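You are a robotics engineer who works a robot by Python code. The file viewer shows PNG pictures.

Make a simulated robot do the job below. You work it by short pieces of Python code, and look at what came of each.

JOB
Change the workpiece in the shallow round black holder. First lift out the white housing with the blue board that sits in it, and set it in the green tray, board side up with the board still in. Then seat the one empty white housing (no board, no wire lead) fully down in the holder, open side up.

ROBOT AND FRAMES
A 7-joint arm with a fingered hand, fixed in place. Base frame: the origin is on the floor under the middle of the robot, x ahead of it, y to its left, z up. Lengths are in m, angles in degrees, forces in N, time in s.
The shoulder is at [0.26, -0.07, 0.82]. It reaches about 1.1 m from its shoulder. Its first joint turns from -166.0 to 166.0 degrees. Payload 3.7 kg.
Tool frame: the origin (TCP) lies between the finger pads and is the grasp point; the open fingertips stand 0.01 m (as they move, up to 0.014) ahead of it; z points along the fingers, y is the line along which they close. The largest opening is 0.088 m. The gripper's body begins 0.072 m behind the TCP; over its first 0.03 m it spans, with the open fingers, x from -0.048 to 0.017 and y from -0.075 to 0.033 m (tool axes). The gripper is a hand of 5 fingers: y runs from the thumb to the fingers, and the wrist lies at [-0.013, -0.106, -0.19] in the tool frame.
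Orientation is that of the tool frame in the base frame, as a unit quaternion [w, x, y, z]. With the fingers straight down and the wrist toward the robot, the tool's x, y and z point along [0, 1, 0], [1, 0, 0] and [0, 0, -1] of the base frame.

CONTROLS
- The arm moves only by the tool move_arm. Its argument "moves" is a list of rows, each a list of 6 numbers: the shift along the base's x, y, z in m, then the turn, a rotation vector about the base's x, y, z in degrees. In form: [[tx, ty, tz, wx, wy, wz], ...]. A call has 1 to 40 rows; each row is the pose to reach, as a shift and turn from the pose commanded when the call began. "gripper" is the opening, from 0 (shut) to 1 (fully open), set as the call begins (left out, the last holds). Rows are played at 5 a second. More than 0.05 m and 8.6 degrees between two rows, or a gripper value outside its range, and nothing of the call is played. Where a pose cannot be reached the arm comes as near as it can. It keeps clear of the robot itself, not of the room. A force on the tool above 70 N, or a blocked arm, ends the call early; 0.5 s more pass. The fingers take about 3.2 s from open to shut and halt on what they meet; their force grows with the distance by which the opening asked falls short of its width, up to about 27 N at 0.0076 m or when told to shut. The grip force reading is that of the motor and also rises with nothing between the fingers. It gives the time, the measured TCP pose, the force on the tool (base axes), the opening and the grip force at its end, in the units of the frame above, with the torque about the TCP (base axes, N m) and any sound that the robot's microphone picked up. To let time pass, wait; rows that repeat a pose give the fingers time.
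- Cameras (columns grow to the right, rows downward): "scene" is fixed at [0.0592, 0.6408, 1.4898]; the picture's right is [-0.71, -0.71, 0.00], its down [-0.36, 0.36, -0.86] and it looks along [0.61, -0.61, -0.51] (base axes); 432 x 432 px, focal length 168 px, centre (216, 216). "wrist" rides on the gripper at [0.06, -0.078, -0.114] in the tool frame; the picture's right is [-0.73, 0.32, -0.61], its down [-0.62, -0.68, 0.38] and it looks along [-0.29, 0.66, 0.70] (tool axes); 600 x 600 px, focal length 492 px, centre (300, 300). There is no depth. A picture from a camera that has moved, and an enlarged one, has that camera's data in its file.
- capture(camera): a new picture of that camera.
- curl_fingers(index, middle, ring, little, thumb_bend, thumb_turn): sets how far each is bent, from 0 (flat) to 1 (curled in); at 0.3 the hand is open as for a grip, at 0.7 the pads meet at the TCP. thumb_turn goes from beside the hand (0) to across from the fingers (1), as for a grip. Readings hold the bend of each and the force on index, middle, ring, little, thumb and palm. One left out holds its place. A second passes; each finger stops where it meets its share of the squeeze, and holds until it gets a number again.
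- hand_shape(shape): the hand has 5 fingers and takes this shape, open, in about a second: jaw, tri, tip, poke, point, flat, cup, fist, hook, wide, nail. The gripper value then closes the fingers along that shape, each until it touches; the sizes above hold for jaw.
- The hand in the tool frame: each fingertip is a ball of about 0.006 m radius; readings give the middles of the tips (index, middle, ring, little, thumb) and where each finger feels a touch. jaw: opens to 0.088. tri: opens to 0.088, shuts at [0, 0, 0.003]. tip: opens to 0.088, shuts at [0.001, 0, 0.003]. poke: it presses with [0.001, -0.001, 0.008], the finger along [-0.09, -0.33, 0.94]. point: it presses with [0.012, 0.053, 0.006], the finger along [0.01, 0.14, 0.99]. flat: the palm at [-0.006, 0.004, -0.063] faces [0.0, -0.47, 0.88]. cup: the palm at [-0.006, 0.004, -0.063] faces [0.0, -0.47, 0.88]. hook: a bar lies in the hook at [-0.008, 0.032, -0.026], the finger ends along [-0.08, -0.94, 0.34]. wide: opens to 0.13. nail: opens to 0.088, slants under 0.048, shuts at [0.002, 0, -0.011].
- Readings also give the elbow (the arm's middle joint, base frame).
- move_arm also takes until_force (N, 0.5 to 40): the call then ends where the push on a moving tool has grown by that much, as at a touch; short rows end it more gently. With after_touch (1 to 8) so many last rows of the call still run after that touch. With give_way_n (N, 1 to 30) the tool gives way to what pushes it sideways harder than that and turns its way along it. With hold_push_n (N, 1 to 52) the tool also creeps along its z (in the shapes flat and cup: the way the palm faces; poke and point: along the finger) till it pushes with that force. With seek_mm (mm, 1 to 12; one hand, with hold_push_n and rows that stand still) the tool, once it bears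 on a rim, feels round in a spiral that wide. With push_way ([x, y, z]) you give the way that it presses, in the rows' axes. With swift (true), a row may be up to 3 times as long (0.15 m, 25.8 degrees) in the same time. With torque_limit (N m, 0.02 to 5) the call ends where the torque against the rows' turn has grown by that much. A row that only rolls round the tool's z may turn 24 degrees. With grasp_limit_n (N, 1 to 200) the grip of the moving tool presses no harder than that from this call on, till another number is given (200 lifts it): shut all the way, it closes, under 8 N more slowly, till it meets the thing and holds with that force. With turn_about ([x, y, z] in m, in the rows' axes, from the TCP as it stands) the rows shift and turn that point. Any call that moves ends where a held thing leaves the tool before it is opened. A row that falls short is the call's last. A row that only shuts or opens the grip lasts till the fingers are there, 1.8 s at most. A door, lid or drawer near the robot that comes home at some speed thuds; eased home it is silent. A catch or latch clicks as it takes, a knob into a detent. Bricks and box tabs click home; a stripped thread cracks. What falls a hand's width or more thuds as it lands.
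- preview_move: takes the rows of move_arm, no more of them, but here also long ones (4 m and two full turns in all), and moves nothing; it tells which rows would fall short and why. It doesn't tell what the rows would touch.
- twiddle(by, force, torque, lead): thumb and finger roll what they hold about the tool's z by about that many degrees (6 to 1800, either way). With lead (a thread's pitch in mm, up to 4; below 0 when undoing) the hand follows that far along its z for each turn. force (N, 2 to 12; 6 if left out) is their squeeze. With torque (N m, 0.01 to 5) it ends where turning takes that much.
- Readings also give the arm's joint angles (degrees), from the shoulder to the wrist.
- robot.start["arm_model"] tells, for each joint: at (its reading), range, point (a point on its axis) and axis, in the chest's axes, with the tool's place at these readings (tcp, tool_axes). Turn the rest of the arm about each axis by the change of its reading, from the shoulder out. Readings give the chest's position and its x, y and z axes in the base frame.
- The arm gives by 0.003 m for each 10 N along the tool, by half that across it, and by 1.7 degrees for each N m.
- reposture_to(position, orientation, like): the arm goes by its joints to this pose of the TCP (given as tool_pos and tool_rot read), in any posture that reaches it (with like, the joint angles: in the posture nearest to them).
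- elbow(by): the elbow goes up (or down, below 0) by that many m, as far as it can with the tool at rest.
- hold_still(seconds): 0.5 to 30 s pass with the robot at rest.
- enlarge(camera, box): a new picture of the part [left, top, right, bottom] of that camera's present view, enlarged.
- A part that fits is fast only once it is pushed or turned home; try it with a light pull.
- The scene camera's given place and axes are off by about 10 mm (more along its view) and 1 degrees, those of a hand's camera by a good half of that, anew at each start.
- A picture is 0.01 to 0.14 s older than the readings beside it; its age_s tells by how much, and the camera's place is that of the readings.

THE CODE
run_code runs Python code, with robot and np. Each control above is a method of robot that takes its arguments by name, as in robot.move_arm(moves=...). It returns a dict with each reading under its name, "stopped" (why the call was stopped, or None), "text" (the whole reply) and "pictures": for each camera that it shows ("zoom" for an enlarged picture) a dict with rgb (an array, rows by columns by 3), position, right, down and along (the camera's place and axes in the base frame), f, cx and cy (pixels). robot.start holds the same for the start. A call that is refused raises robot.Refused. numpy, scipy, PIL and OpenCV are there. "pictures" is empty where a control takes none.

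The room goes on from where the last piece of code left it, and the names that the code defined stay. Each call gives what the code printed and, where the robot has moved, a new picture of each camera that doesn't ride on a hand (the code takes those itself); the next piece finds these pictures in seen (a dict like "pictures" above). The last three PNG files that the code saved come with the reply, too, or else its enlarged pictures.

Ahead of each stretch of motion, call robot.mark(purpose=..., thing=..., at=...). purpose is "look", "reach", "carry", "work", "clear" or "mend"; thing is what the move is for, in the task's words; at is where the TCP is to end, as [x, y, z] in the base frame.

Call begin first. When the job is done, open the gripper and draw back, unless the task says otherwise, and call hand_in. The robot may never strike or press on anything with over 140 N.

Request:
begin()

```text
The code runs in /workdir/runs/start0.
clock: 0.0
tool_pos: [0.5215, -0.2179, 1.0272]
tool_rot: [-0.001, 0.707, 0.707, 0.0]
contact_force: [0.4, -0.2, -0.3]
torque: [-0.01, 0.03, 0.0]
width: 0.0877
gripper_force: 0.1
shape: jaw
bend: [0.3, 0.3, 0.3, 0.3, 0.3, 0.97]
finger forces: [0.1, 0.0, 0.0, 0.0, 0.0, 0.2]
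fingertips: [[0.0054, 0.0485, 0.0024], [-0.0095, 0.0501, 0.0032], [-0.0231, 0.0505, 0.0008], [-0.0364, 0.0478, -0.0155], [0.0004, -0.0498, 0.0012]]
joint angles: [0.4, -34.8, -24.1, 129.3, 1.5, 48.8, -25.4]
elbow: [0.0233, -0.0841, 1.2244]
chest position: [0.2604, -0.0004, 0.8189]
chest axes: [[1.0, -0.0002, -0.0006], [0.0002, 1.0, 0.0005], [0.0006, -0.0005, 1.0]]
at 0 s; pictures: scene
```

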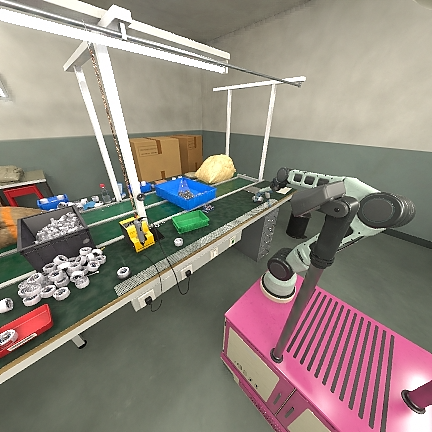

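```python
from PIL import Image
print(robot.start.keys())
print(robot.start['arm_model'])
def save(p,n):
    Image.fromarray(np.asarray(p['rgb']).astype('uint8')).save(n)
r=robot.enlarge(camera='scene',box=[100,170,244,314]);z1=r['pictures']['zoom'];save(z1,'a.png');print({k:v for k,v in z1.items() if k!='rgb'},z1['rgb'].shape)
r=robot.enlarge(camera='scene',box=[200,140,344,284]);z2=r['pictures']['zoom'];save(z2,'b.png')
r=robot.capture(camera='wrist');w0=r['pictures']['wrist'];save(w0,'c.png');print({k:v for k,v in w0.items() if k!='rgb'})
```

```text
dict_keys(['stopped', 'text', 'clock', 'tool_pos', 'tool_rot', 'contact_force', 'torque', 'width', 'gripper_force', 'shape', 'bend', 'finger forces', 'fingertips', 'joint angles', 'elbow', 'chest position', 'chest axes', 'pictures', 'arm_model'])
{'at': [0.42, -34.82, -24.09, 129.29, 1.52, 48.79, -25.42], 'range': [[-164.0, 164.0], [-84.0, 118.0], [-147.0, 147.0], [2.0, 147.0], [-164.0, 164.0], [-115.0, 115.0], [-172.0, 172.0]], 'point': [[-0.0004, -0.0697, -0.1595], [-0.0005, -0.0696, 0.0005], [-0.0804, -0.0689, 0.1153], [-0.2358, -0.0847, 0.4051], [-0.1102, -0.1383, 0.4302], [0.154, -0.2291, 0.3977], [0.1962, -0.2291, 0.3418]], 'axis': [[0.0006, -0.0005, -1.0], [0.0074, 1.0, -0.0005], [-0.5715, 0.0046, 0.8206], [0.3417, 0.9105, 0.2328], [0.9393, -0.3229, -0.1157], [0.3424, 0.9034, 0.2583], [0.603, -0.0005, -0.7977]], 'slides': [False, False, False, False, False, False, False], 'tcp': [0.2602, -0.2166, 0.208], 'tool_axes': [[-0.0001, 1.0, -0.0007], [1.0, 0.0001, 0.0015], [0.0015, -0.0006, -1.0]]}
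{'position': array([0.0592, 0.6408, 1.4898]), 'right': array([-0.7077, -0.7065,  0.    ]), 'down': array([-0.3627,  0.3633, -0.8582]), 'along': array([ 0.6063, -0.6074, -0.5134]), 'f': 502.6, 'cx': 348.0, 'cy': 138.0, 'age_s': 0.046} (432, 432, 3)
{'position': array([ 0.444 , -0.1583,  1.1397]), 'right': array([ 0.3231, -0.7268,  0.6061]), 'down': array([-0.6819, -0.6229, -0.3835]), 'along': array([ 0.6563, -0.2893, -0.6968]), 'f': 491.5, 'cx': 300.0, 'cy': 300.0, 'age_s': 0.041}
at 0 s; pictures: a.png, b.png, c.png
```

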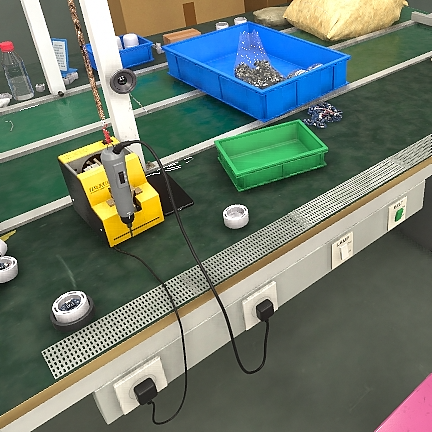

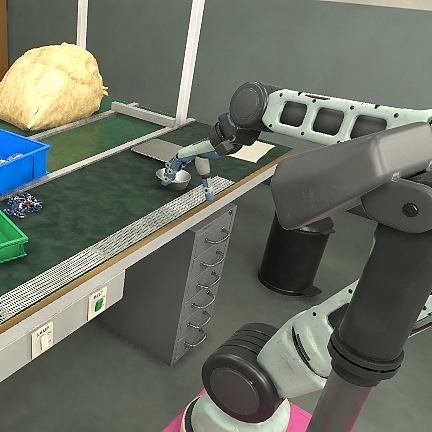

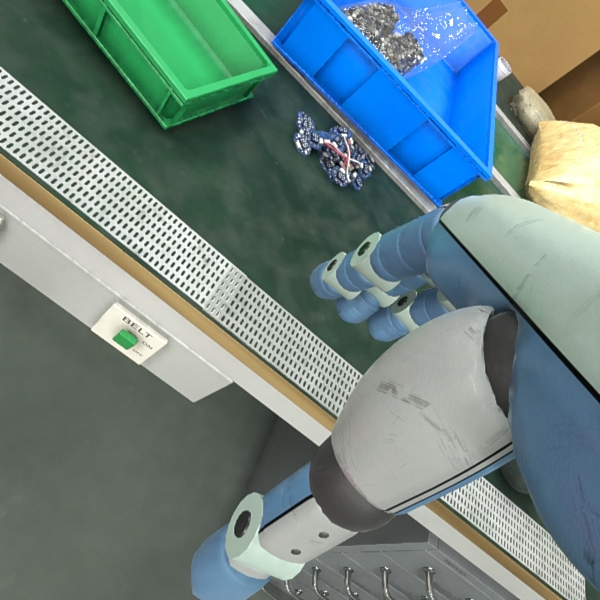

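```python
Z={}
for n,box in [('holder',[106,254,142,290]),('empty',[160,224,196,260]),('tray',[164,194,218,248])]:
    r=robot.enlarge(camera='scene',box=box);Z[n]=r['pictures']['zoom'];Image.fromarray(Z[n]['rgb']).resize((864,864),Image.BICUBIC).save(n+'.png');print({k:v for k,v in Z[n].items() if k!='rgb'})
```

```text
{'position': array([0.0592, 0.6408, 1.4898]), 'right': array([-0.7077, -0.7065,  0.    ]), 'down': array([-0.3627,  0.3633, -0.8582]), 'along': array([ 0.6063, -0.6074, -0.5134]), 'f': 2010.3, 'cx': 1320.0, 'cy': -456.0, 'age_s': 0.046}
{'position': array([0.0592, 0.6408, 1.4898]), 'right': array([-0.7077, -0.7065,  0.    ]), 'down': array([-0.3627,  0.3633, -0.8582]), 'along': array([ 0.6063, -0.6074, -0.5134]), 'f': 2010.3, 'cx': 672.0, 'cy': -96.0, 'age_s': 0.046}
{'position': array([0.0592, 0.6408, 1.4898]), 'right': array([-0.7077, -0.7065,  0.    ]), 'down': array([-0.3627,  0.3633, -0.8582]), 'along': array([ 0.6063, -0.6074, -0.5134]), 'f': 1340.2, 'cx': 416.0, 'cy': 176.0, 'age_s': 0.046}
at 0 s; pictures: holder.png, empty.png, tray.png
```

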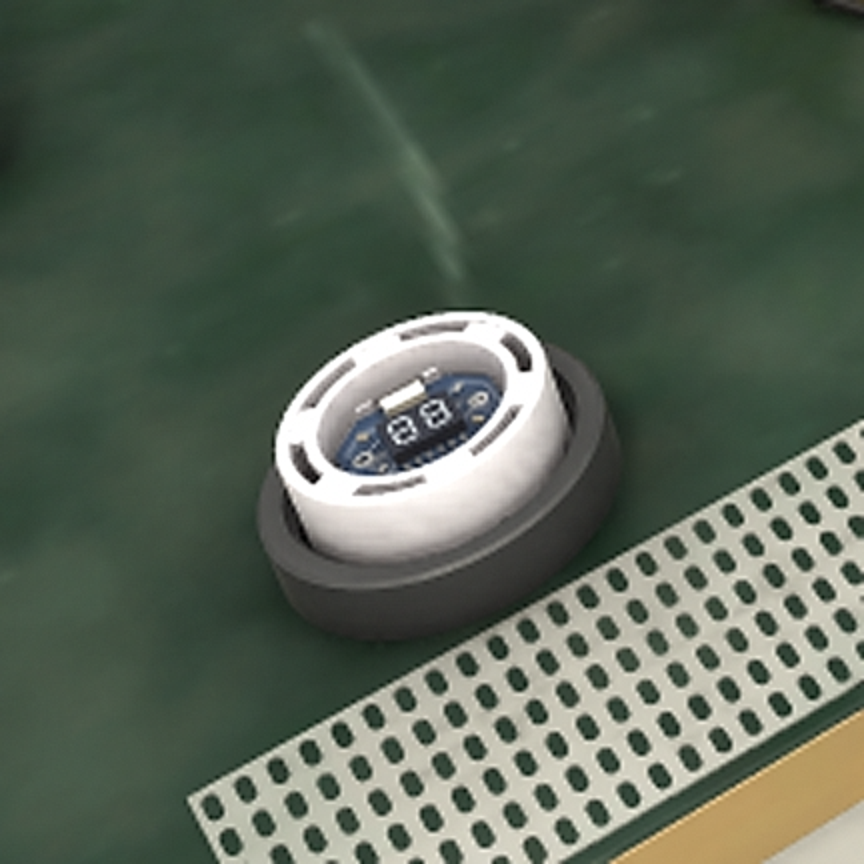

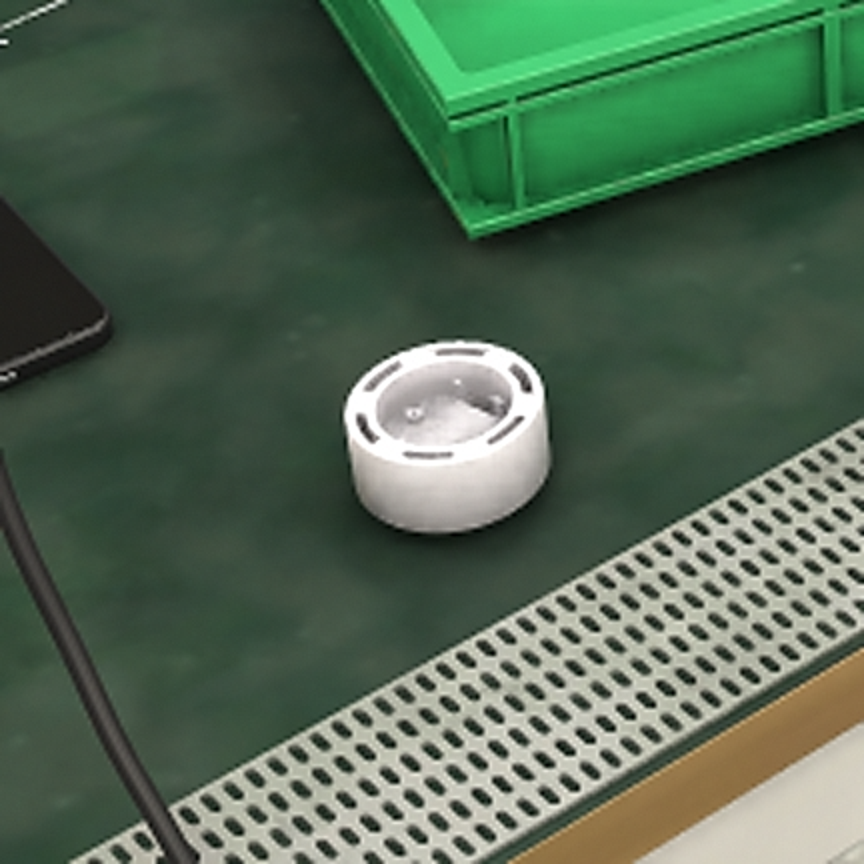

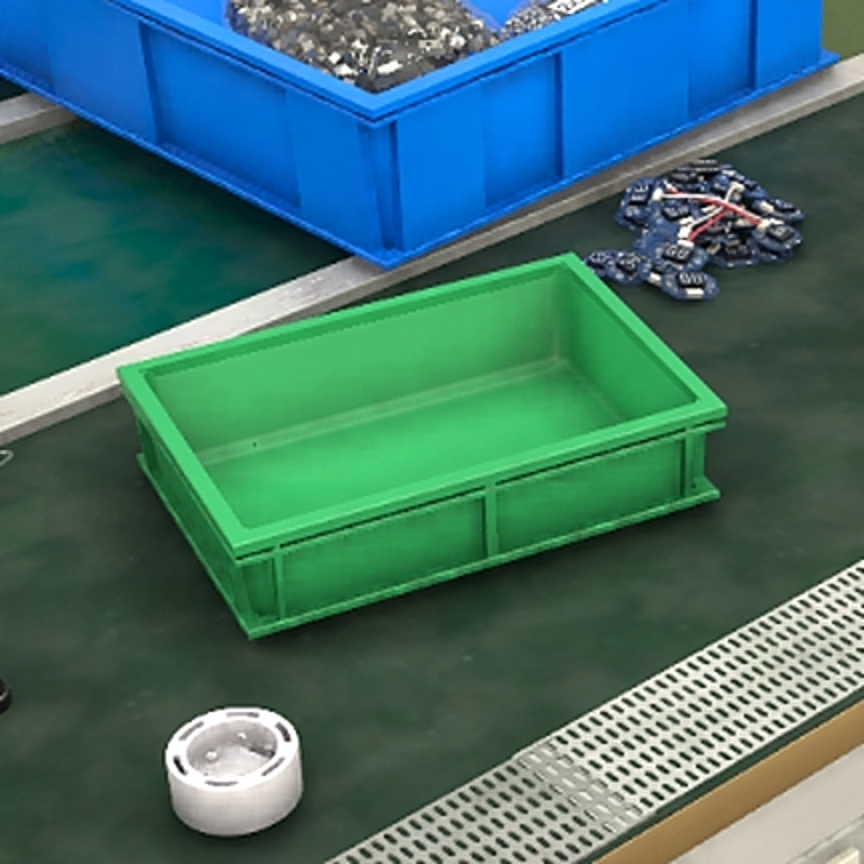

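```python
for n,box in [('pile',[0,225,110,335]),('mid',[95,195,205,305]),('pile2',[50,235,122,307])]:
    r=robot.enlarge(camera='scene',box=box);Z[n]=r['pictures']['zoom'];Image.fromarray(Z[n]['rgb']).resize((864,864),Image.BICUBIC).save(n+'.png');print({k:v for k,v in Z[n].items() if k!='rgb'})
```

```text
{'position': array([0.0592, 0.6408, 1.4898]), 'right': array([-0.7077, -0.7065,  0.    ]), 'down': array([-0.3627,  0.3633, -0.8582]), 'along': array([ 0.6063, -0.6074, -0.5134]), 'f': 657.9, 'cx': 848.3, 'cy': -35.3, 'age_s': 0.046}
{'position': array([0.0592, 0.6408, 1.4898]), 'right': array([-0.7077, -0.7065,  0.    ]), 'down': array([-0.3627,  0.3633, -0.8582]), 'along': array([ 0.6063, -0.6074, -0.5134]), 'f': 657.9, 'cx': 475.2, 'cy': 82.5, 'age_s': 0.046}
{'position': array([0.0592, 0.6408, 1.4898]), 'right': array([-0.7077, -0.7065,  0.    ]), 'down': array([-0.3627,  0.3633, -0.8582]), 'along': array([ 0.6063, -0.6074, -0.5134]), 'f': 1005.1, 'cx': 996.0, 'cy': -114.0, 'age_s': 0.046}
at 0 s; pictures: pile.png, mid.png, pile2.png
```

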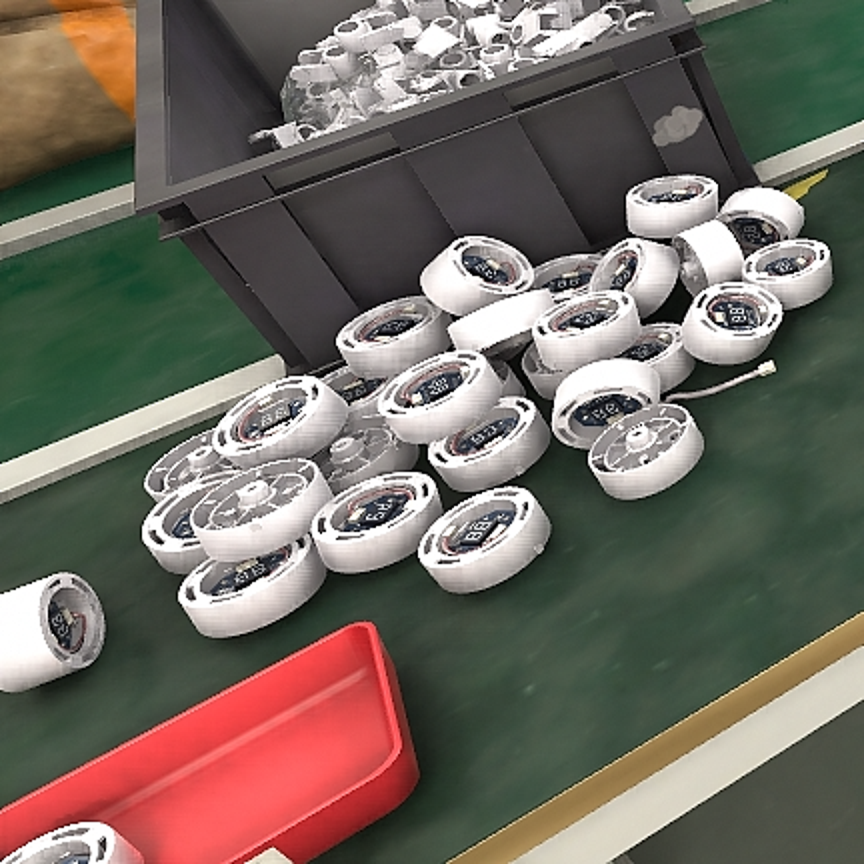

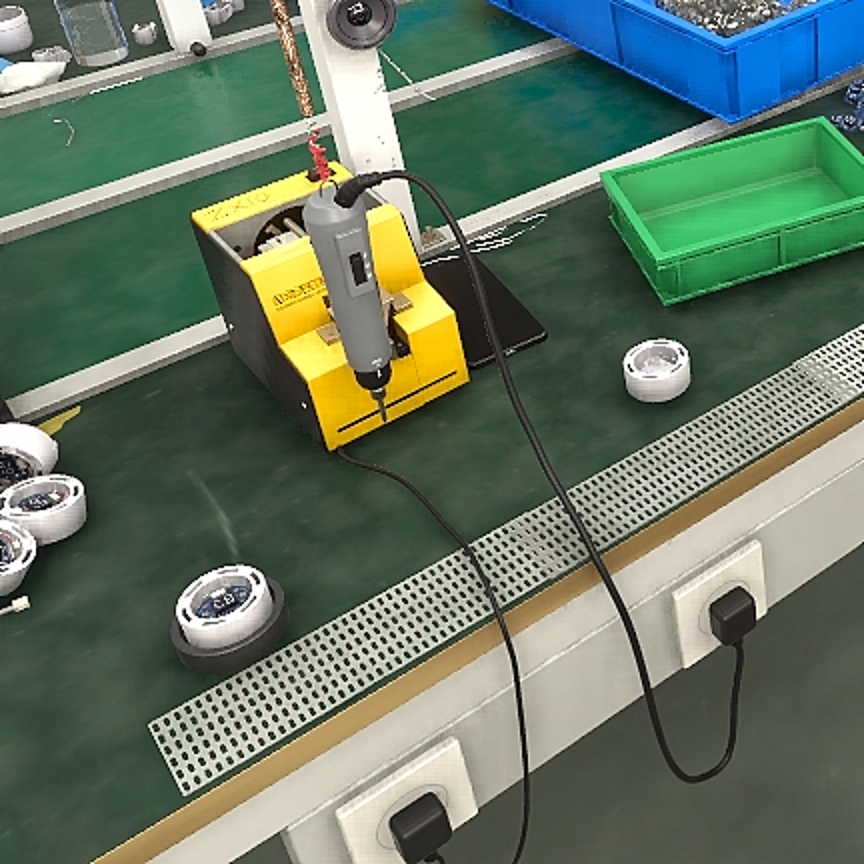

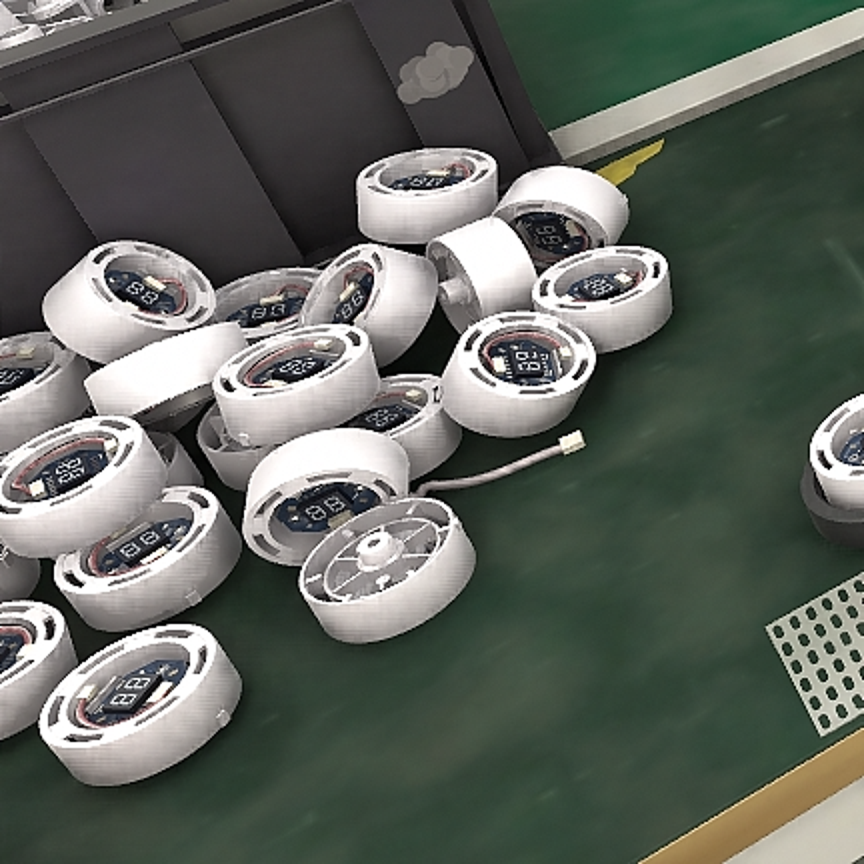

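```python
def ray(p,u,v):
    d=np.array(p['along'])+np.array(p['right'])*(u-p['cx'])/p['f']+np.array(p['down'])*(v-p['cy'])/p['f']
    return np.array(p['position']),d/np.linalg.norm(d)
def onz(p,u,v,z):
    o,d=ray(p,u,v);return o+d*(z-o[2])/d[2]
def proj(p,X):
    d=np.array(X)-p['position'];a=d@p['along']
    return np.stack([p['cx']+p['f']*(d@p['right'])/a,p['cy']+p['f']*(d@p['down'])/a],-1)
def tri(*obs):
    A=np.zeros((3,3));b=np.zeros(3);R=[]
    for p,u,v in obs:
        o,d=ray(p,u,v);M=np.eye(3)-np.outer(d,d);A+=M;b+=M@o;R.append((M,o))
    X=np.linalg.solve(A,b);return X,[np.linalg.norm(M@(X-o)) for M,o in R]
np.set_printoptions(precision=4,suppress=True)
r=robot.enlarge(camera='wrist',box=[50,0,350,300]);wz=r['pictures']['zoom'];save(wz,'a.png');print(wz['rgb'].shape)
print(tri((Z['tray'],720/2,494/2),(w0,165,127)))
print(tri((Z['tray'],573/2,253/2),(w0,277,70)))
print(tri((Z['tray'],727/2,408/2),(w0,184,96)))
print(tri((Z['tray'],388/2,268/2),(w0,273,42)))
print(tri((Z['tray'],839/2,58/2),(w0,441,207)))
r=robot.enlarge(camera='scene',box=[40,0,250,210]);Z['up']=r['pictures']['zoom'];Image.fromarray(Z['up']['rgb']).resize((864,864),Image.BICUBIC).save('up.png')
r=robot.enlarge(camera='scene',box=[216,150,432,366]);Z['rob']=r['pictures']['zoom'];Image.fromarray(Z['rob']['rgb']).resize((864,864),Image.BICUBIC).save('rob.png')
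```

```text
(600, 600, 3)
(array([ 0.8666, -0.0905,  0.7584]), [np.float64(0.00019283594505701147), np.float64(0.00019283594505695734)])
(array([ 1.0267, -0.1366,  0.8105]), [np.float64(0.001669788032699254), np.float64(0.001669788032699517)])
(array([ 0.86  , -0.0904,  0.8111]), [np.float64(0.00039857657586272517), np.float64(0.000398576575862682)])
(array([ 1.1492, -0.1036,  0.7668]), [np.float64(0.0011848952681997396), np.float64(0.0011848952681998578)])
(array([ 1.1596, -0.468 ,  0.7731]), [np.float64(0.000450156839099849), np.float64(0.00045015683909998584)])
at 0 s; pictures: a.png, up.png, rob.png
```

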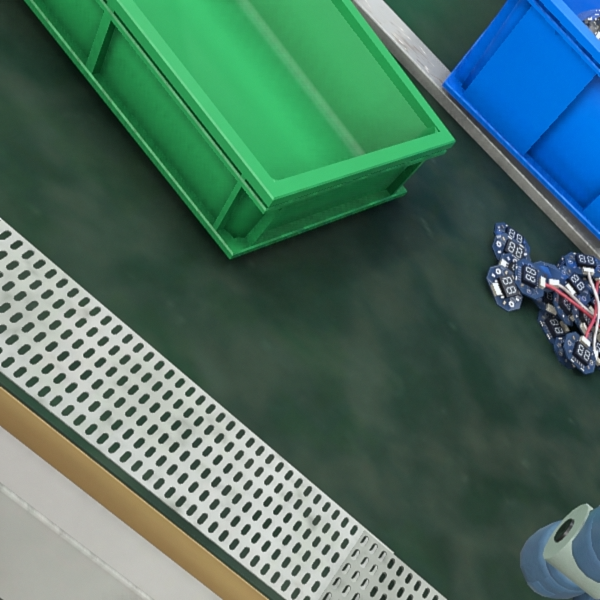

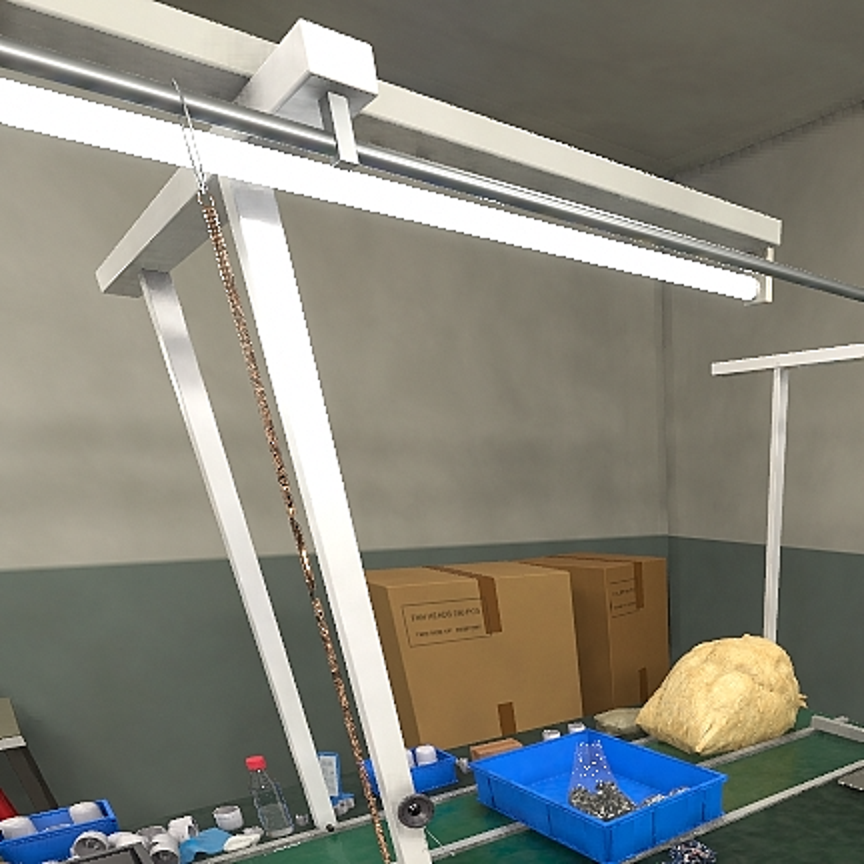

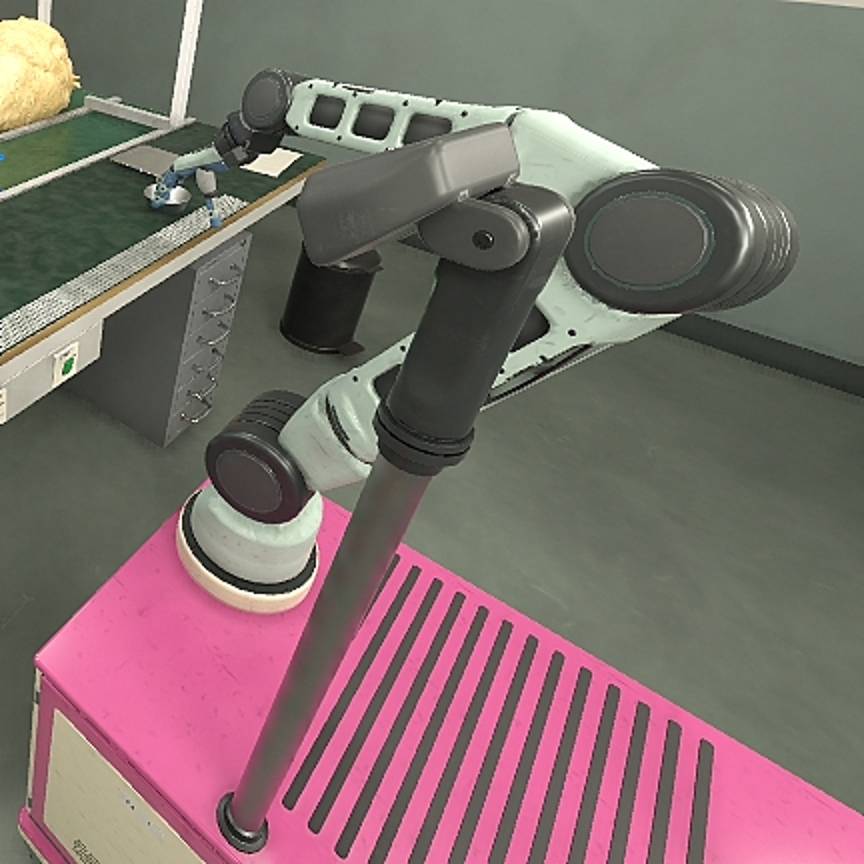

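```python
T=0.755
def h(n,u,v,z): return onz(Z[n],u/2,v/2,z)
print('tray rim',[h('tray',u,v,T+.055) for u,v in[(727,408),(573,253),(117,368),(233,548)]])
print('tray bot',h('tray',250,637,T))
from scipy.optimize import least_squares
def circ(P):
    P=np.array(P)[:,:2]
    s=least_squares(lambda q:np.linalg.norm(P-q[:2],axis=1)-q[2],[*P.mean(0),.03]);return s.x,np.abs(s.fun).max()
for hh in(.025,.03,.035):
  print(hh,'holder hous',circ([h('holder',u,v,T+hh+.003) for u,v in[(276,452),(300,390),(380,331),(460,311),(520,322),(547,365),(525,425),(450,481),(350,507),(295,493)]]))
  print('empty',circ([h('empty',u,v,T+hh) for u,v in[(345,415),(370,368),(450,340),(520,355),(545,392),(520,440),(430,464),(365,448)]]))
print('empty bottom',circ([h('empty',u,v,T) for u,v in[(353,490),(380,520),(440,533),(500,518),(540,488),(551,460)]]))
print('holder bottom',circ([h('holder',u,v,T) for u,v in[(275,585),(310,627),(380,641),(470,620),(560,565),(612,505),(622,460)]]))
print('holder top',circ([h('holder',u,v,T+.018) for u,v in[(258,520),(280,570),(350,590),(450,567),(540,515),(595,455),(607,410),(590,368),(552,345),(274,468)]]))
print('feeder',h('mid',330,450,T),h('mid',470,381,T))
print('edge',h('mid',95,860,T),h('mid',860,392,T))
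print('strip',h('mid',148,725,T),h('mid',185,796,T))
for z in(.8,.85,.9,.95,1.0):print('tip',h('mid',385,421,z))
for z in(1.0,1.05,1.1,1.15,1.2):print('top',h('mid',327,190,z))
for z in(1.7,1.75,1.8,1.85,1.9):print('hook',h('up',180,95,z))
for n,u,v in [('plug',735,615),('plug2',420,825),('loop',695,780)]:
    o,d=ray(Z['mid'],u/2,v/2)
    for x in(.62,.66,.70):print(n,o+d*(x-o[0])/d[0])
```

```text
tray rim [array([ 0.8607, -0.0912,  0.81  ]), array([ 1.0302, -0.139 ,  0.81  ]), array([1.0987, 0.0944, 0.81  ]), array([0.9299, 0.1418, 0.81  ])]
tray bot [0.9359 0.136  0.755 ]
0.025 holder hous (array([0.8414, 0.5546, 0.0273]), np.float64(0.00040529365753193963))
empty (array([0.8476, 0.2017, 0.0272]), np.float64(0.00137730588327439))
0.03 holder hous (array([0.8358, 0.5553, 0.0272]), np.float64(0.00040242655472864236))
empty (array([0.842 , 0.2048, 0.027 ]), np.float64(0.0013676038137311573))
0.035 holder hous (array([0.8303, 0.5559, 0.027 ]), np.float64(0.00039955945190327247))
empty (array([0.8365, 0.2079, 0.0268]), np.float64(0.001357901744385593))
empty bottom (array([0.8497, 0.2015, 0.0273]), np.float64(0.0002561541362035846))
holder bottom (array([0.8369, 0.5558, 0.0356]), np.float64(0.00047546915026699943))
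holder top (array([0.8339, 0.5555, 0.0346]), np.float64(0.000941877963200187))
feeder [0.9644 0.4353 0.755 ] [0.9634 0.3153 0.755 ]
edge [0.7241 0.6741 0.755 ] [0.7172 0.0896 0.755 ]
strip [0.7981 0.6224 0.755 ] [0.7297 0.6232 0.755 ]
tip [0.9107 0.4044 0.8   ]
tip [0.849  0.4216 0.85  ]
tip [0.7872 0.4387 0.9   ]
tip [0.7255 0.4558 0.95  ]
tip [0.6638 0.473  1.    ]
top [0.9235 0.3951 1.    ]
top [0.8353 0.4201 1.05  ]
top [0.747  0.4452 1.1   ]
top [0.6588 0.4703 1.15  ]
top [0.5706 0.4954 1.2   ]
hook [0.7599 0.4337 1.7   ]
hook [0.9266 0.3844 1.75  ]
hook [1.0933 0.3351 1.8   ]
hook [1.2599 0.2859 1.85  ]
hook [1.4266 0.2366 1.9   ]
plug [0.62   0.2962 0.7332]
plug [0.66   0.2717 0.6793]
plug [0.7    0.2471 0.6253]
plug2 [0.62   0.5299 0.7439]
plug2 [0.66   0.522  0.6907]
plug2 [0.7    0.514  0.6375]
loop [0.62   0.3473 0.5965]
loop [0.66   0.3264 0.5328]
loop [0.7    0.3055 0.4691]
at 0 s; pictures: none, as the robot has not moved
```

```python
from scipy.spatial.transform import Rotation as Ro
from scipy.interpolate import CubicSpline, PchipInterpolator
pb=h('mid',402,262,T);print('post',pb)
o,d=ray(Z['up'],347/2,155/2)
for y in(pb[1]-.02,pb[1],pb[1]+.02):print('rail',o+d*(y-o[1])/d[1])
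R0=np.array([[0,1,0],[1,0,0],[0,0,-1.]]).T
def Rq(q): return Ro.from_quat([q[1],q[2],q[3],q[0]]).as_matrix()
Rs=Rq(robot.start['tool_rot']);ps=np.array(robot.start['tool_pos'])
camT={k:Rs.T@w0[k] for k in('right','down','along')};camT['position']=Rs.T@(w0['position']-ps)
def camat(p,yaw=0):
    R=Ro.from_euler('z',yaw,degrees=True).as_matrix()@R0
    c={k:R@camT[k] for k in camT};c['position']=c['position']+p;c.update(f=491.5,cx=300,cy=300);return c
pts=np.array([[.836,.555,.78],[.85,.2,.78],[.83,.425,.86],[.83,.425,1.05],[.72,.35,.8]])
for p,yaw in[([.55,.3,1.02],0),([.55,.3,1.02],15),([.55,.4,1.0],15),([.56,.45,1.0],15),([.62,.55,.95],15),([.75,.555,.88],15),([.8,.555,.85],15),([.836,.555,.83],15),([.836,.555,.785],15)]:
    print(p,yaw,proj(camat(np.array(p),yaw),pts).round().tolist())
for yaw in(0,15):
  print(robot.preview_move(moves=[[*(np.array(p)-ps),0,0,yaw] for p in([.55,.4,1.0],[.7,.555,.9],[.836,.555,.83],[.836,.555,.78])])['text'])
```

```text
post [1.1735 0.2762 0.755 ]
rail [0.9328 0.2562 1.7431]
rail [0.8874 0.2762 1.73  ]
rail [0.842  0.2962 1.7168]
[0.55, 0.3, 1.02] 0 [[26.0, 30.0], [322.0, 279.0], [182.0, 82.0], [332.0, -154.0], [158.0, 256.0]]
[0.55, 0.3, 1.02] 15 [[139.0, 77.0], [360.0, 344.0], [262.0, 136.0], [428.0, -49.0], [206.0, 286.0]]
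[0.55, 0.4, 1.0] 15 [[212.0, 147.0], [429.0, 409.0], [344.0, 213.0], [547.0, 60.0], [293.0, 370.0]]
[0.56, 0.45, 1.0] 15 [[238.0, 191.0], [453.0, 450.0], [373.0, 262.0], [590.0, 129.0], [324.0, 423.0]]
[0.62, 0.55, 0.95] 15 [[302.0, 278.0], [540.0, 564.0], [469.0, 373.0], [798.0, 263.0], [418.0, 573.0]]
[0.75, 0.555, 0.88] 15 [[269.0, 341.0], [614.0, 741.0], [530.0, 505.0], [1406.0, 417.0], [453.0, 862.0]]
[0.8, 0.555, 0.85] 15 [[246.0, 381.0], [668.0, 857.0], [585.0, 608.0], [2778.0, 723.0], [489.0, 1122.0]]
[0.836, 0.555, 0.83] 15 [[218.0, 426.0], [718.0, 974.0], [647.0, 735.0], [29373.0, 6802.0], [532.0, 1470.0]]
[0.836, 0.555, 0.785] 15 [[291.0, 396.0], [852.0, 1038.0], [879.0, 784.0], [-3928.0, -231.0], [803.0, 1839.0]]
every row is in reach
fingertips at the last pose, as now bent (base frame): [[0.884, 0.561, 0.778], [0.885, 0.547, 0.777], [0.885, 0.533, 0.78], [0.883, 0.52, 0.796], [0.785, 0.556, 0.779]]
every row is in reach
fingertips at the last pose, as now bent (base frame): [[0.881, 0.573, 0.778], [0.886, 0.56, 0.777], [0.89, 0.546, 0.78], [0.891, 0.533, 0.796], [0.787, 0.543, 0.779]]
at 0 s; pictures: scene
```

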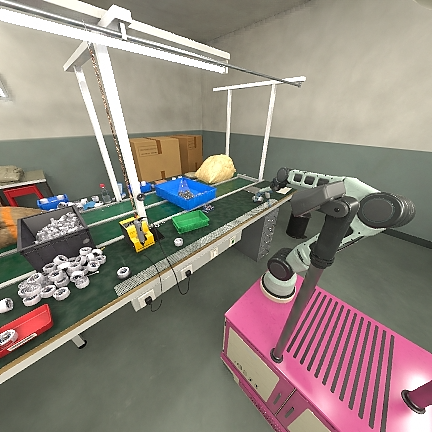

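```python
cmd={'p':ps.copy(),'yaw':0.0}
def rows_to(wps,yaw=None,vmax=.045,nmin=3):
    P=np.vstack([cmd['p']]+[np.array(w,float) for w in wps])
    s=np.r_[0,np.cumsum(np.linalg.norm(np.diff(P,axis=0),axis=1))]
    f=PchipInterpolator(s,P);ss=np.linspace(0,s[-1],600);Q=f(ss)
    L=np.r_[0,np.cumsum(np.linalg.norm(np.diff(Q,axis=0),axis=1))]
    dy=0 if yaw is None else yaw-cmd['yaw']
    n=max(nmin,int(np.ceil(L[-1]/vmax*1.35)),int(np.ceil(abs(dy)/7*1.35)))
    t=np.linspace(0,1,1001);v=np.minimum(1,np.minimum(t,1-t)/.25);c=np.cumsum(v);c/=c[-1]
    u=np.interp(np.arange(1,n+1)/n,t,c)
    return [[*(f(np.interp(k*L[-1],L,ss))-cmd['p']).tolist(),0,0,float(dy*k)] for k in u]
def show(r):
    print({k:r.get(k) for k in('stopped','clock','tool_pos','tool_rot','contact_force','torque','width','gripper_force','finger forces','fingertips','joint angles','elbow')})
def go(wps,yaw=None,vmax=.045,nmin=3,**kw):
    rows=rows_to(wps,yaw,vmax,nmin)
    r=robot.move_arm(moves=rows,**kw)
    if r['stopped'] is None: cmd['p']=np.array(wps[-1],float)
    else: cmd['p']=np.array(r['tool_pos'])
    if yaw is not None: cmd['yaw']=yaw
    print(r['text']);return r
def wcap(n):
    p=robot.capture(camera='wrist')['pictures']['wrist'];save(p,n);return p
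def zoom(cam,box,n,size=None):
    p=robot.enlarge(camera=cam,box=[int(b) for b in box])['pictures']['zoom']
    im=Image.fromarray(p['rgb'])
    if size: im=im.resize((size,size),Image.BICUBIC)
    im.save(n);return p
wps=[[.56,.15,1.01],[.61,.47,.97]]
print(robot.preview_move(moves=rows_to(wps,15))['text'])
robot.mark(purpose='reach',thing='white housing with the blue board',at=[.837,.555,.785])
print(robot.hand_shape(shape='tri')['text'])
r=go(wps,15)
w1=wcap('w1.png')
```

```text
every row is in reach
fingertips at the last pose, as now bent (base frame): [[0.655, 0.488, 0.968], [0.66, 0.475, 0.967], [0.664, 0.461, 0.97], [0.665, 0.448, 0.986], [0.561, 0.458, 0.969]]
clock: 0.9
tool_pos: [0.5214, -0.2176, 1.0275]
tool_rot: [-0.001, 0.707, 0.707, 0.0]
contact_force: [0.5, -0.5, -0.4]
torque: [0.01, -0.01, -0.01]
width: 0.0866
gripper_force: 0.0
shape: tri
bend: [0.31, 0.3, 0.92, 0.93, 0.3, 0.97]
finger forces: [0.0, 0.1, 0.1, 0.1, 0.1, 0.0]
fingertips: [[0.007, 0.0489, 0.0023], [-0.007, 0.0495, 0.0032], [-0.021, -0.0068, -0.0426], [-0.0308, -0.0075, -0.0471], [0.0004, -0.0498, 0.0012]]
joint angles: [0.4, -34.8, -24.1, 129.3, 1.5, 48.9, -25.4]
elbow: [0.0233, -0.0841, 1.2244]
chest position: [0.2604, -0.0003, 0.8189]
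chest axes: [[1.0, 0.0, -0.0006], [0.0, 1.0, 0.0005], [0.0006, -0.0005, 1.0]]
clock: 7.3
tool_pos: [0.6093, 0.4691, 0.97]
tool_rot: [-0.001, 0.61, 0.793, 0.001]
contact_force: [-0.6, -0.6, -0.2]
torque: [-0.01, 0.0, -0.02]
width: 0.0866
gripper_force: 0.1
shape: tri
bend: [0.31, 0.3, 0.95, 0.96, 0.3, 0.97]
finger forces: [0.0, 0.0, 0.0, 0.1, 0.0, 0.0]
fingertips: [[0.007, 0.0489, 0.0023], [-0.007, 0.0495, 0.0032], [-0.0216, -0.0063, -0.0462], [-0.0301, -0.0072, -0.0509], [0.0004, -0.0498, 0.0012]]
joint angles: [-29.8, 17.9, 42.6, 95.6, -51.0, 57.2, 77.5]
elbow: [0.3945, 0.0423, 1.2548]
joints allow a turn about the tool's z of: [100.0, -180.0]
chest position: [0.2609, 0.0002, 0.8202]
chest axes: [[1.0, 0.0, -0.0009], [0.0, 1.0, -0.0004], [0.0009, 0.0004, 1.0]]
at 7 s; pictures: scene, w1.png
```

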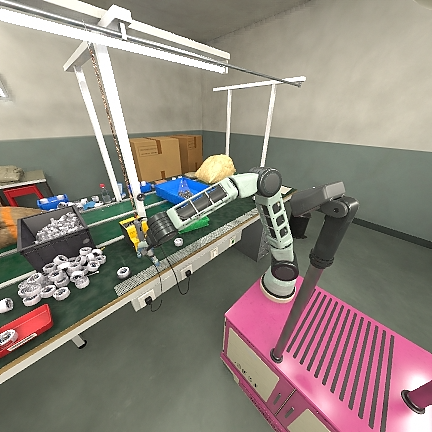

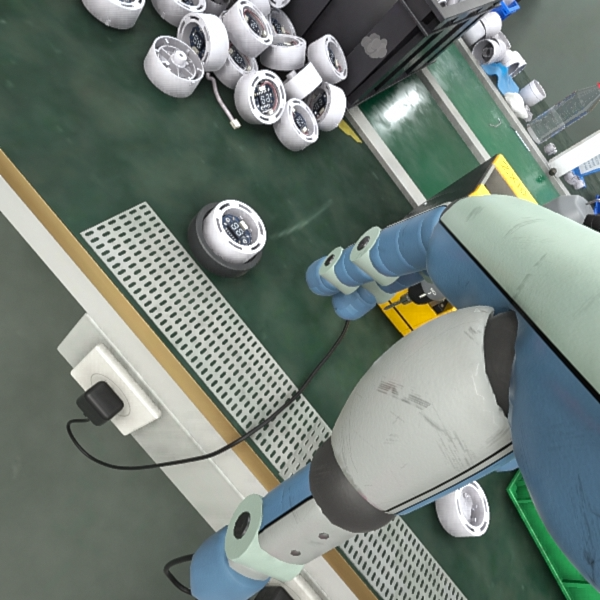

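```python
w1h=zoom('wrist',[178,188,278,288],'a.png')
w1e=zoom('wrist',[412,458,512,558],'b.png')
w1s=zoom('wrist',[60,170,180,290],'c.png')
print('tip',tri((Z['mid'],385/2,421/2),(w1,385,306)))
print('strip',tri((Z['mid'],148/2,725/2),(w1,146,202)),tri((Z['mid'],185/2,796/2),(w1,81,235)))
print('conn',tri((Z['pile2'],571/2,442/2),(w1,235,124)))
print('tray',tri((Z['tray'],250/2,637/2),(w1,507,489)))
```

```text
tip (array([1.0648, 0.3572, 0.6734]), [np.float64(0.004359141384406356), np.float64(0.004359141384406372)])
strip (array([0.816 , 0.6188, 0.7272]), [np.float64(0.007674216881177036), np.float64(0.007674216881177053)]) (array([0.7384, 0.6177, 0.735 ]), [np.float64(0.008696213460272502), np.float64(0.008696213460272672)])
conn (array([1.0009, 0.6539, 0.7179]), [np.float64(0.006351224968671048), np.float64(0.006351224968670606)])
tray (array([0.9179, 0.1448, 0.7655]), [np.float64(0.003479280640793395), np.float64(0.003479280640793224)])
at 7 s; pictures: a.png, b.png, c.png
```

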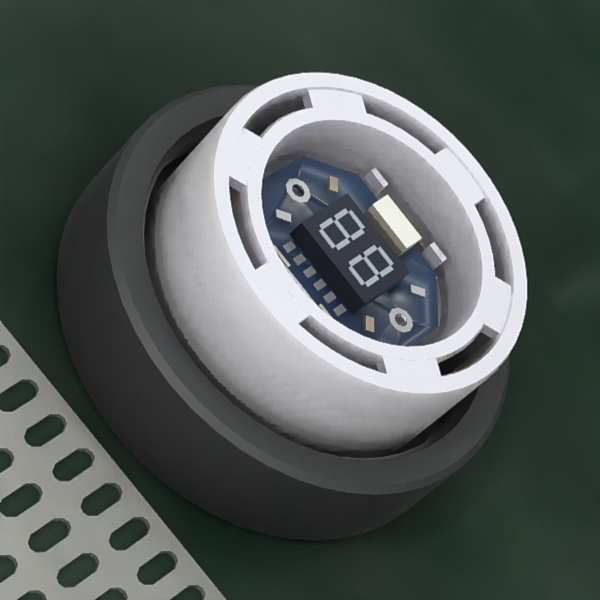

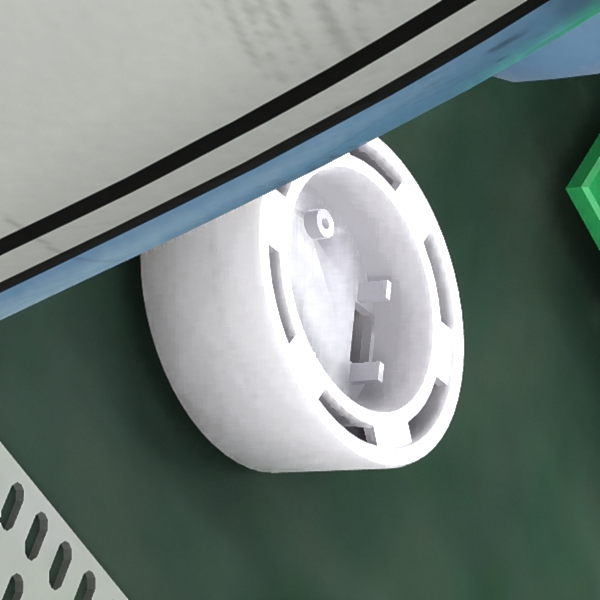

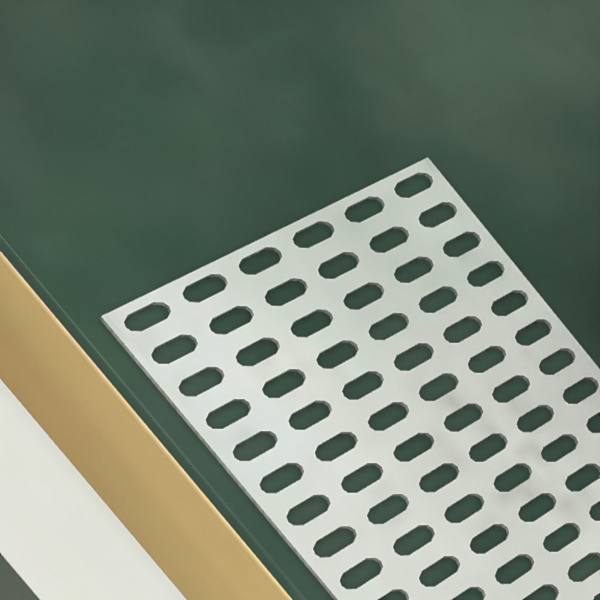

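```python
rimH1=[(215,165),(228,118),(265,84),(320,71),(390,87),(455,131),(505,198),(527,280),(512,343),(465,385),(405,394),(330,371),(268,318),(226,240)]
rimE1=[(258,240),(270,310),(305,398),(345,450),(390,468),(435,450),(462,385),(461,310),(435,220),(400,163)]
for z in(.775,.785,.795):
    print(z,circ([onz(w1h,u,v,z) for u,v in rimH1]),circ([onz(w1e,u,v,z) for u,v in rimE1]))
print(onz(w1s,428,157,T),onz(w1s,101,315,T),onz(w1e,567,189,T))
for z in(.8,.85,.9):print(onz(w1,385,306,z))
```

```text
0.775 (array([0.8336, 0.5439, 0.0271]), np.float64(0.0009616806693734797)) (array([0.8428, 0.1961, 0.0262]), np.float64(0.00039419346101498415))
0.785 (array([0.8235, 0.5427, 0.0262]), np.float64(0.0009305885053831828)) (array([0.8323, 0.2062, 0.0253]), np.float64(0.0003814487645645709))
0.795 (array([0.8133, 0.5415, 0.0253]), np.float64(0.000899496341469342)) (array([0.8219, 0.2162, 0.0245]), np.float64(0.0003687040681063375))
[0.7848 0.6065 0.755 ] [0.7188 0.6068 0.755 ] [0.9241 0.1363 0.755 ]
[0.8954 0.4008 0.8   ]
[0.8293 0.4196 0.85  ]
[0.7632 0.4383 0.9   ]
at 7 s; pictures: none, as the robot has not moved
```

```python
robot.mark(purpose='reach',thing='white housing with the blue board',at=[.825,.543,.785])
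r=go([[.70,.525,.915],[.795,.543,.848]],15)
w2=wcap('w2.png')
c=proj(w2,[.825,.543,.778]);print(c)
w2h=zoom('wrist',[c[0]-110,c[1]-110,c[0]+110,c[1]+110],'a.png')
s2=zoom('scene',[90,220,170,300],'b.png',864)
```

```text
clock: 9.3
tool_pos: [0.7937, 0.5429, 0.8476]
tool_rot: [-0.001, 0.61, 0.793, 0.001]
contact_force: [0.5, -0.3, -0.7]
torque: [0.03, -0.04, 0.0]
width: 0.0866
gripper_force: 0.0
shape: tri
bend: [0.31, 0.3, 0.95, 0.96, 0.3, 0.97]
finger forces: [0.0, 0.0, 0.0, 0.0, 0.0, 0.0]
fingertips: [[0.007, 0.0489, 0.0023], [-0.007, 0.0495, 0.0032], [-0.0216, -0.0063, -0.0462], [-0.0301, -0.0072, -0.0509], [0.0004, -0.0498, 0.0012]]
joint angles: [-32.7, 42.3, 35.2, 74.8, -61.9, 52.8, 72.7]
elbow: [0.5311, 0.1341, 1.145]
joints allow a turn about the tool's z of: [80.0, -130.0]
chest position: [0.2611, 0.0004, 0.8202]
chest axes: [[1.0, 0.0, -0.0012], [0.0, 1.0, -0.0007], [0.0012, 0.0007, 1.0]]
[239.4155 387.6751]
at 9 s; pictures: scene, w2.png, a.png, b.png
```

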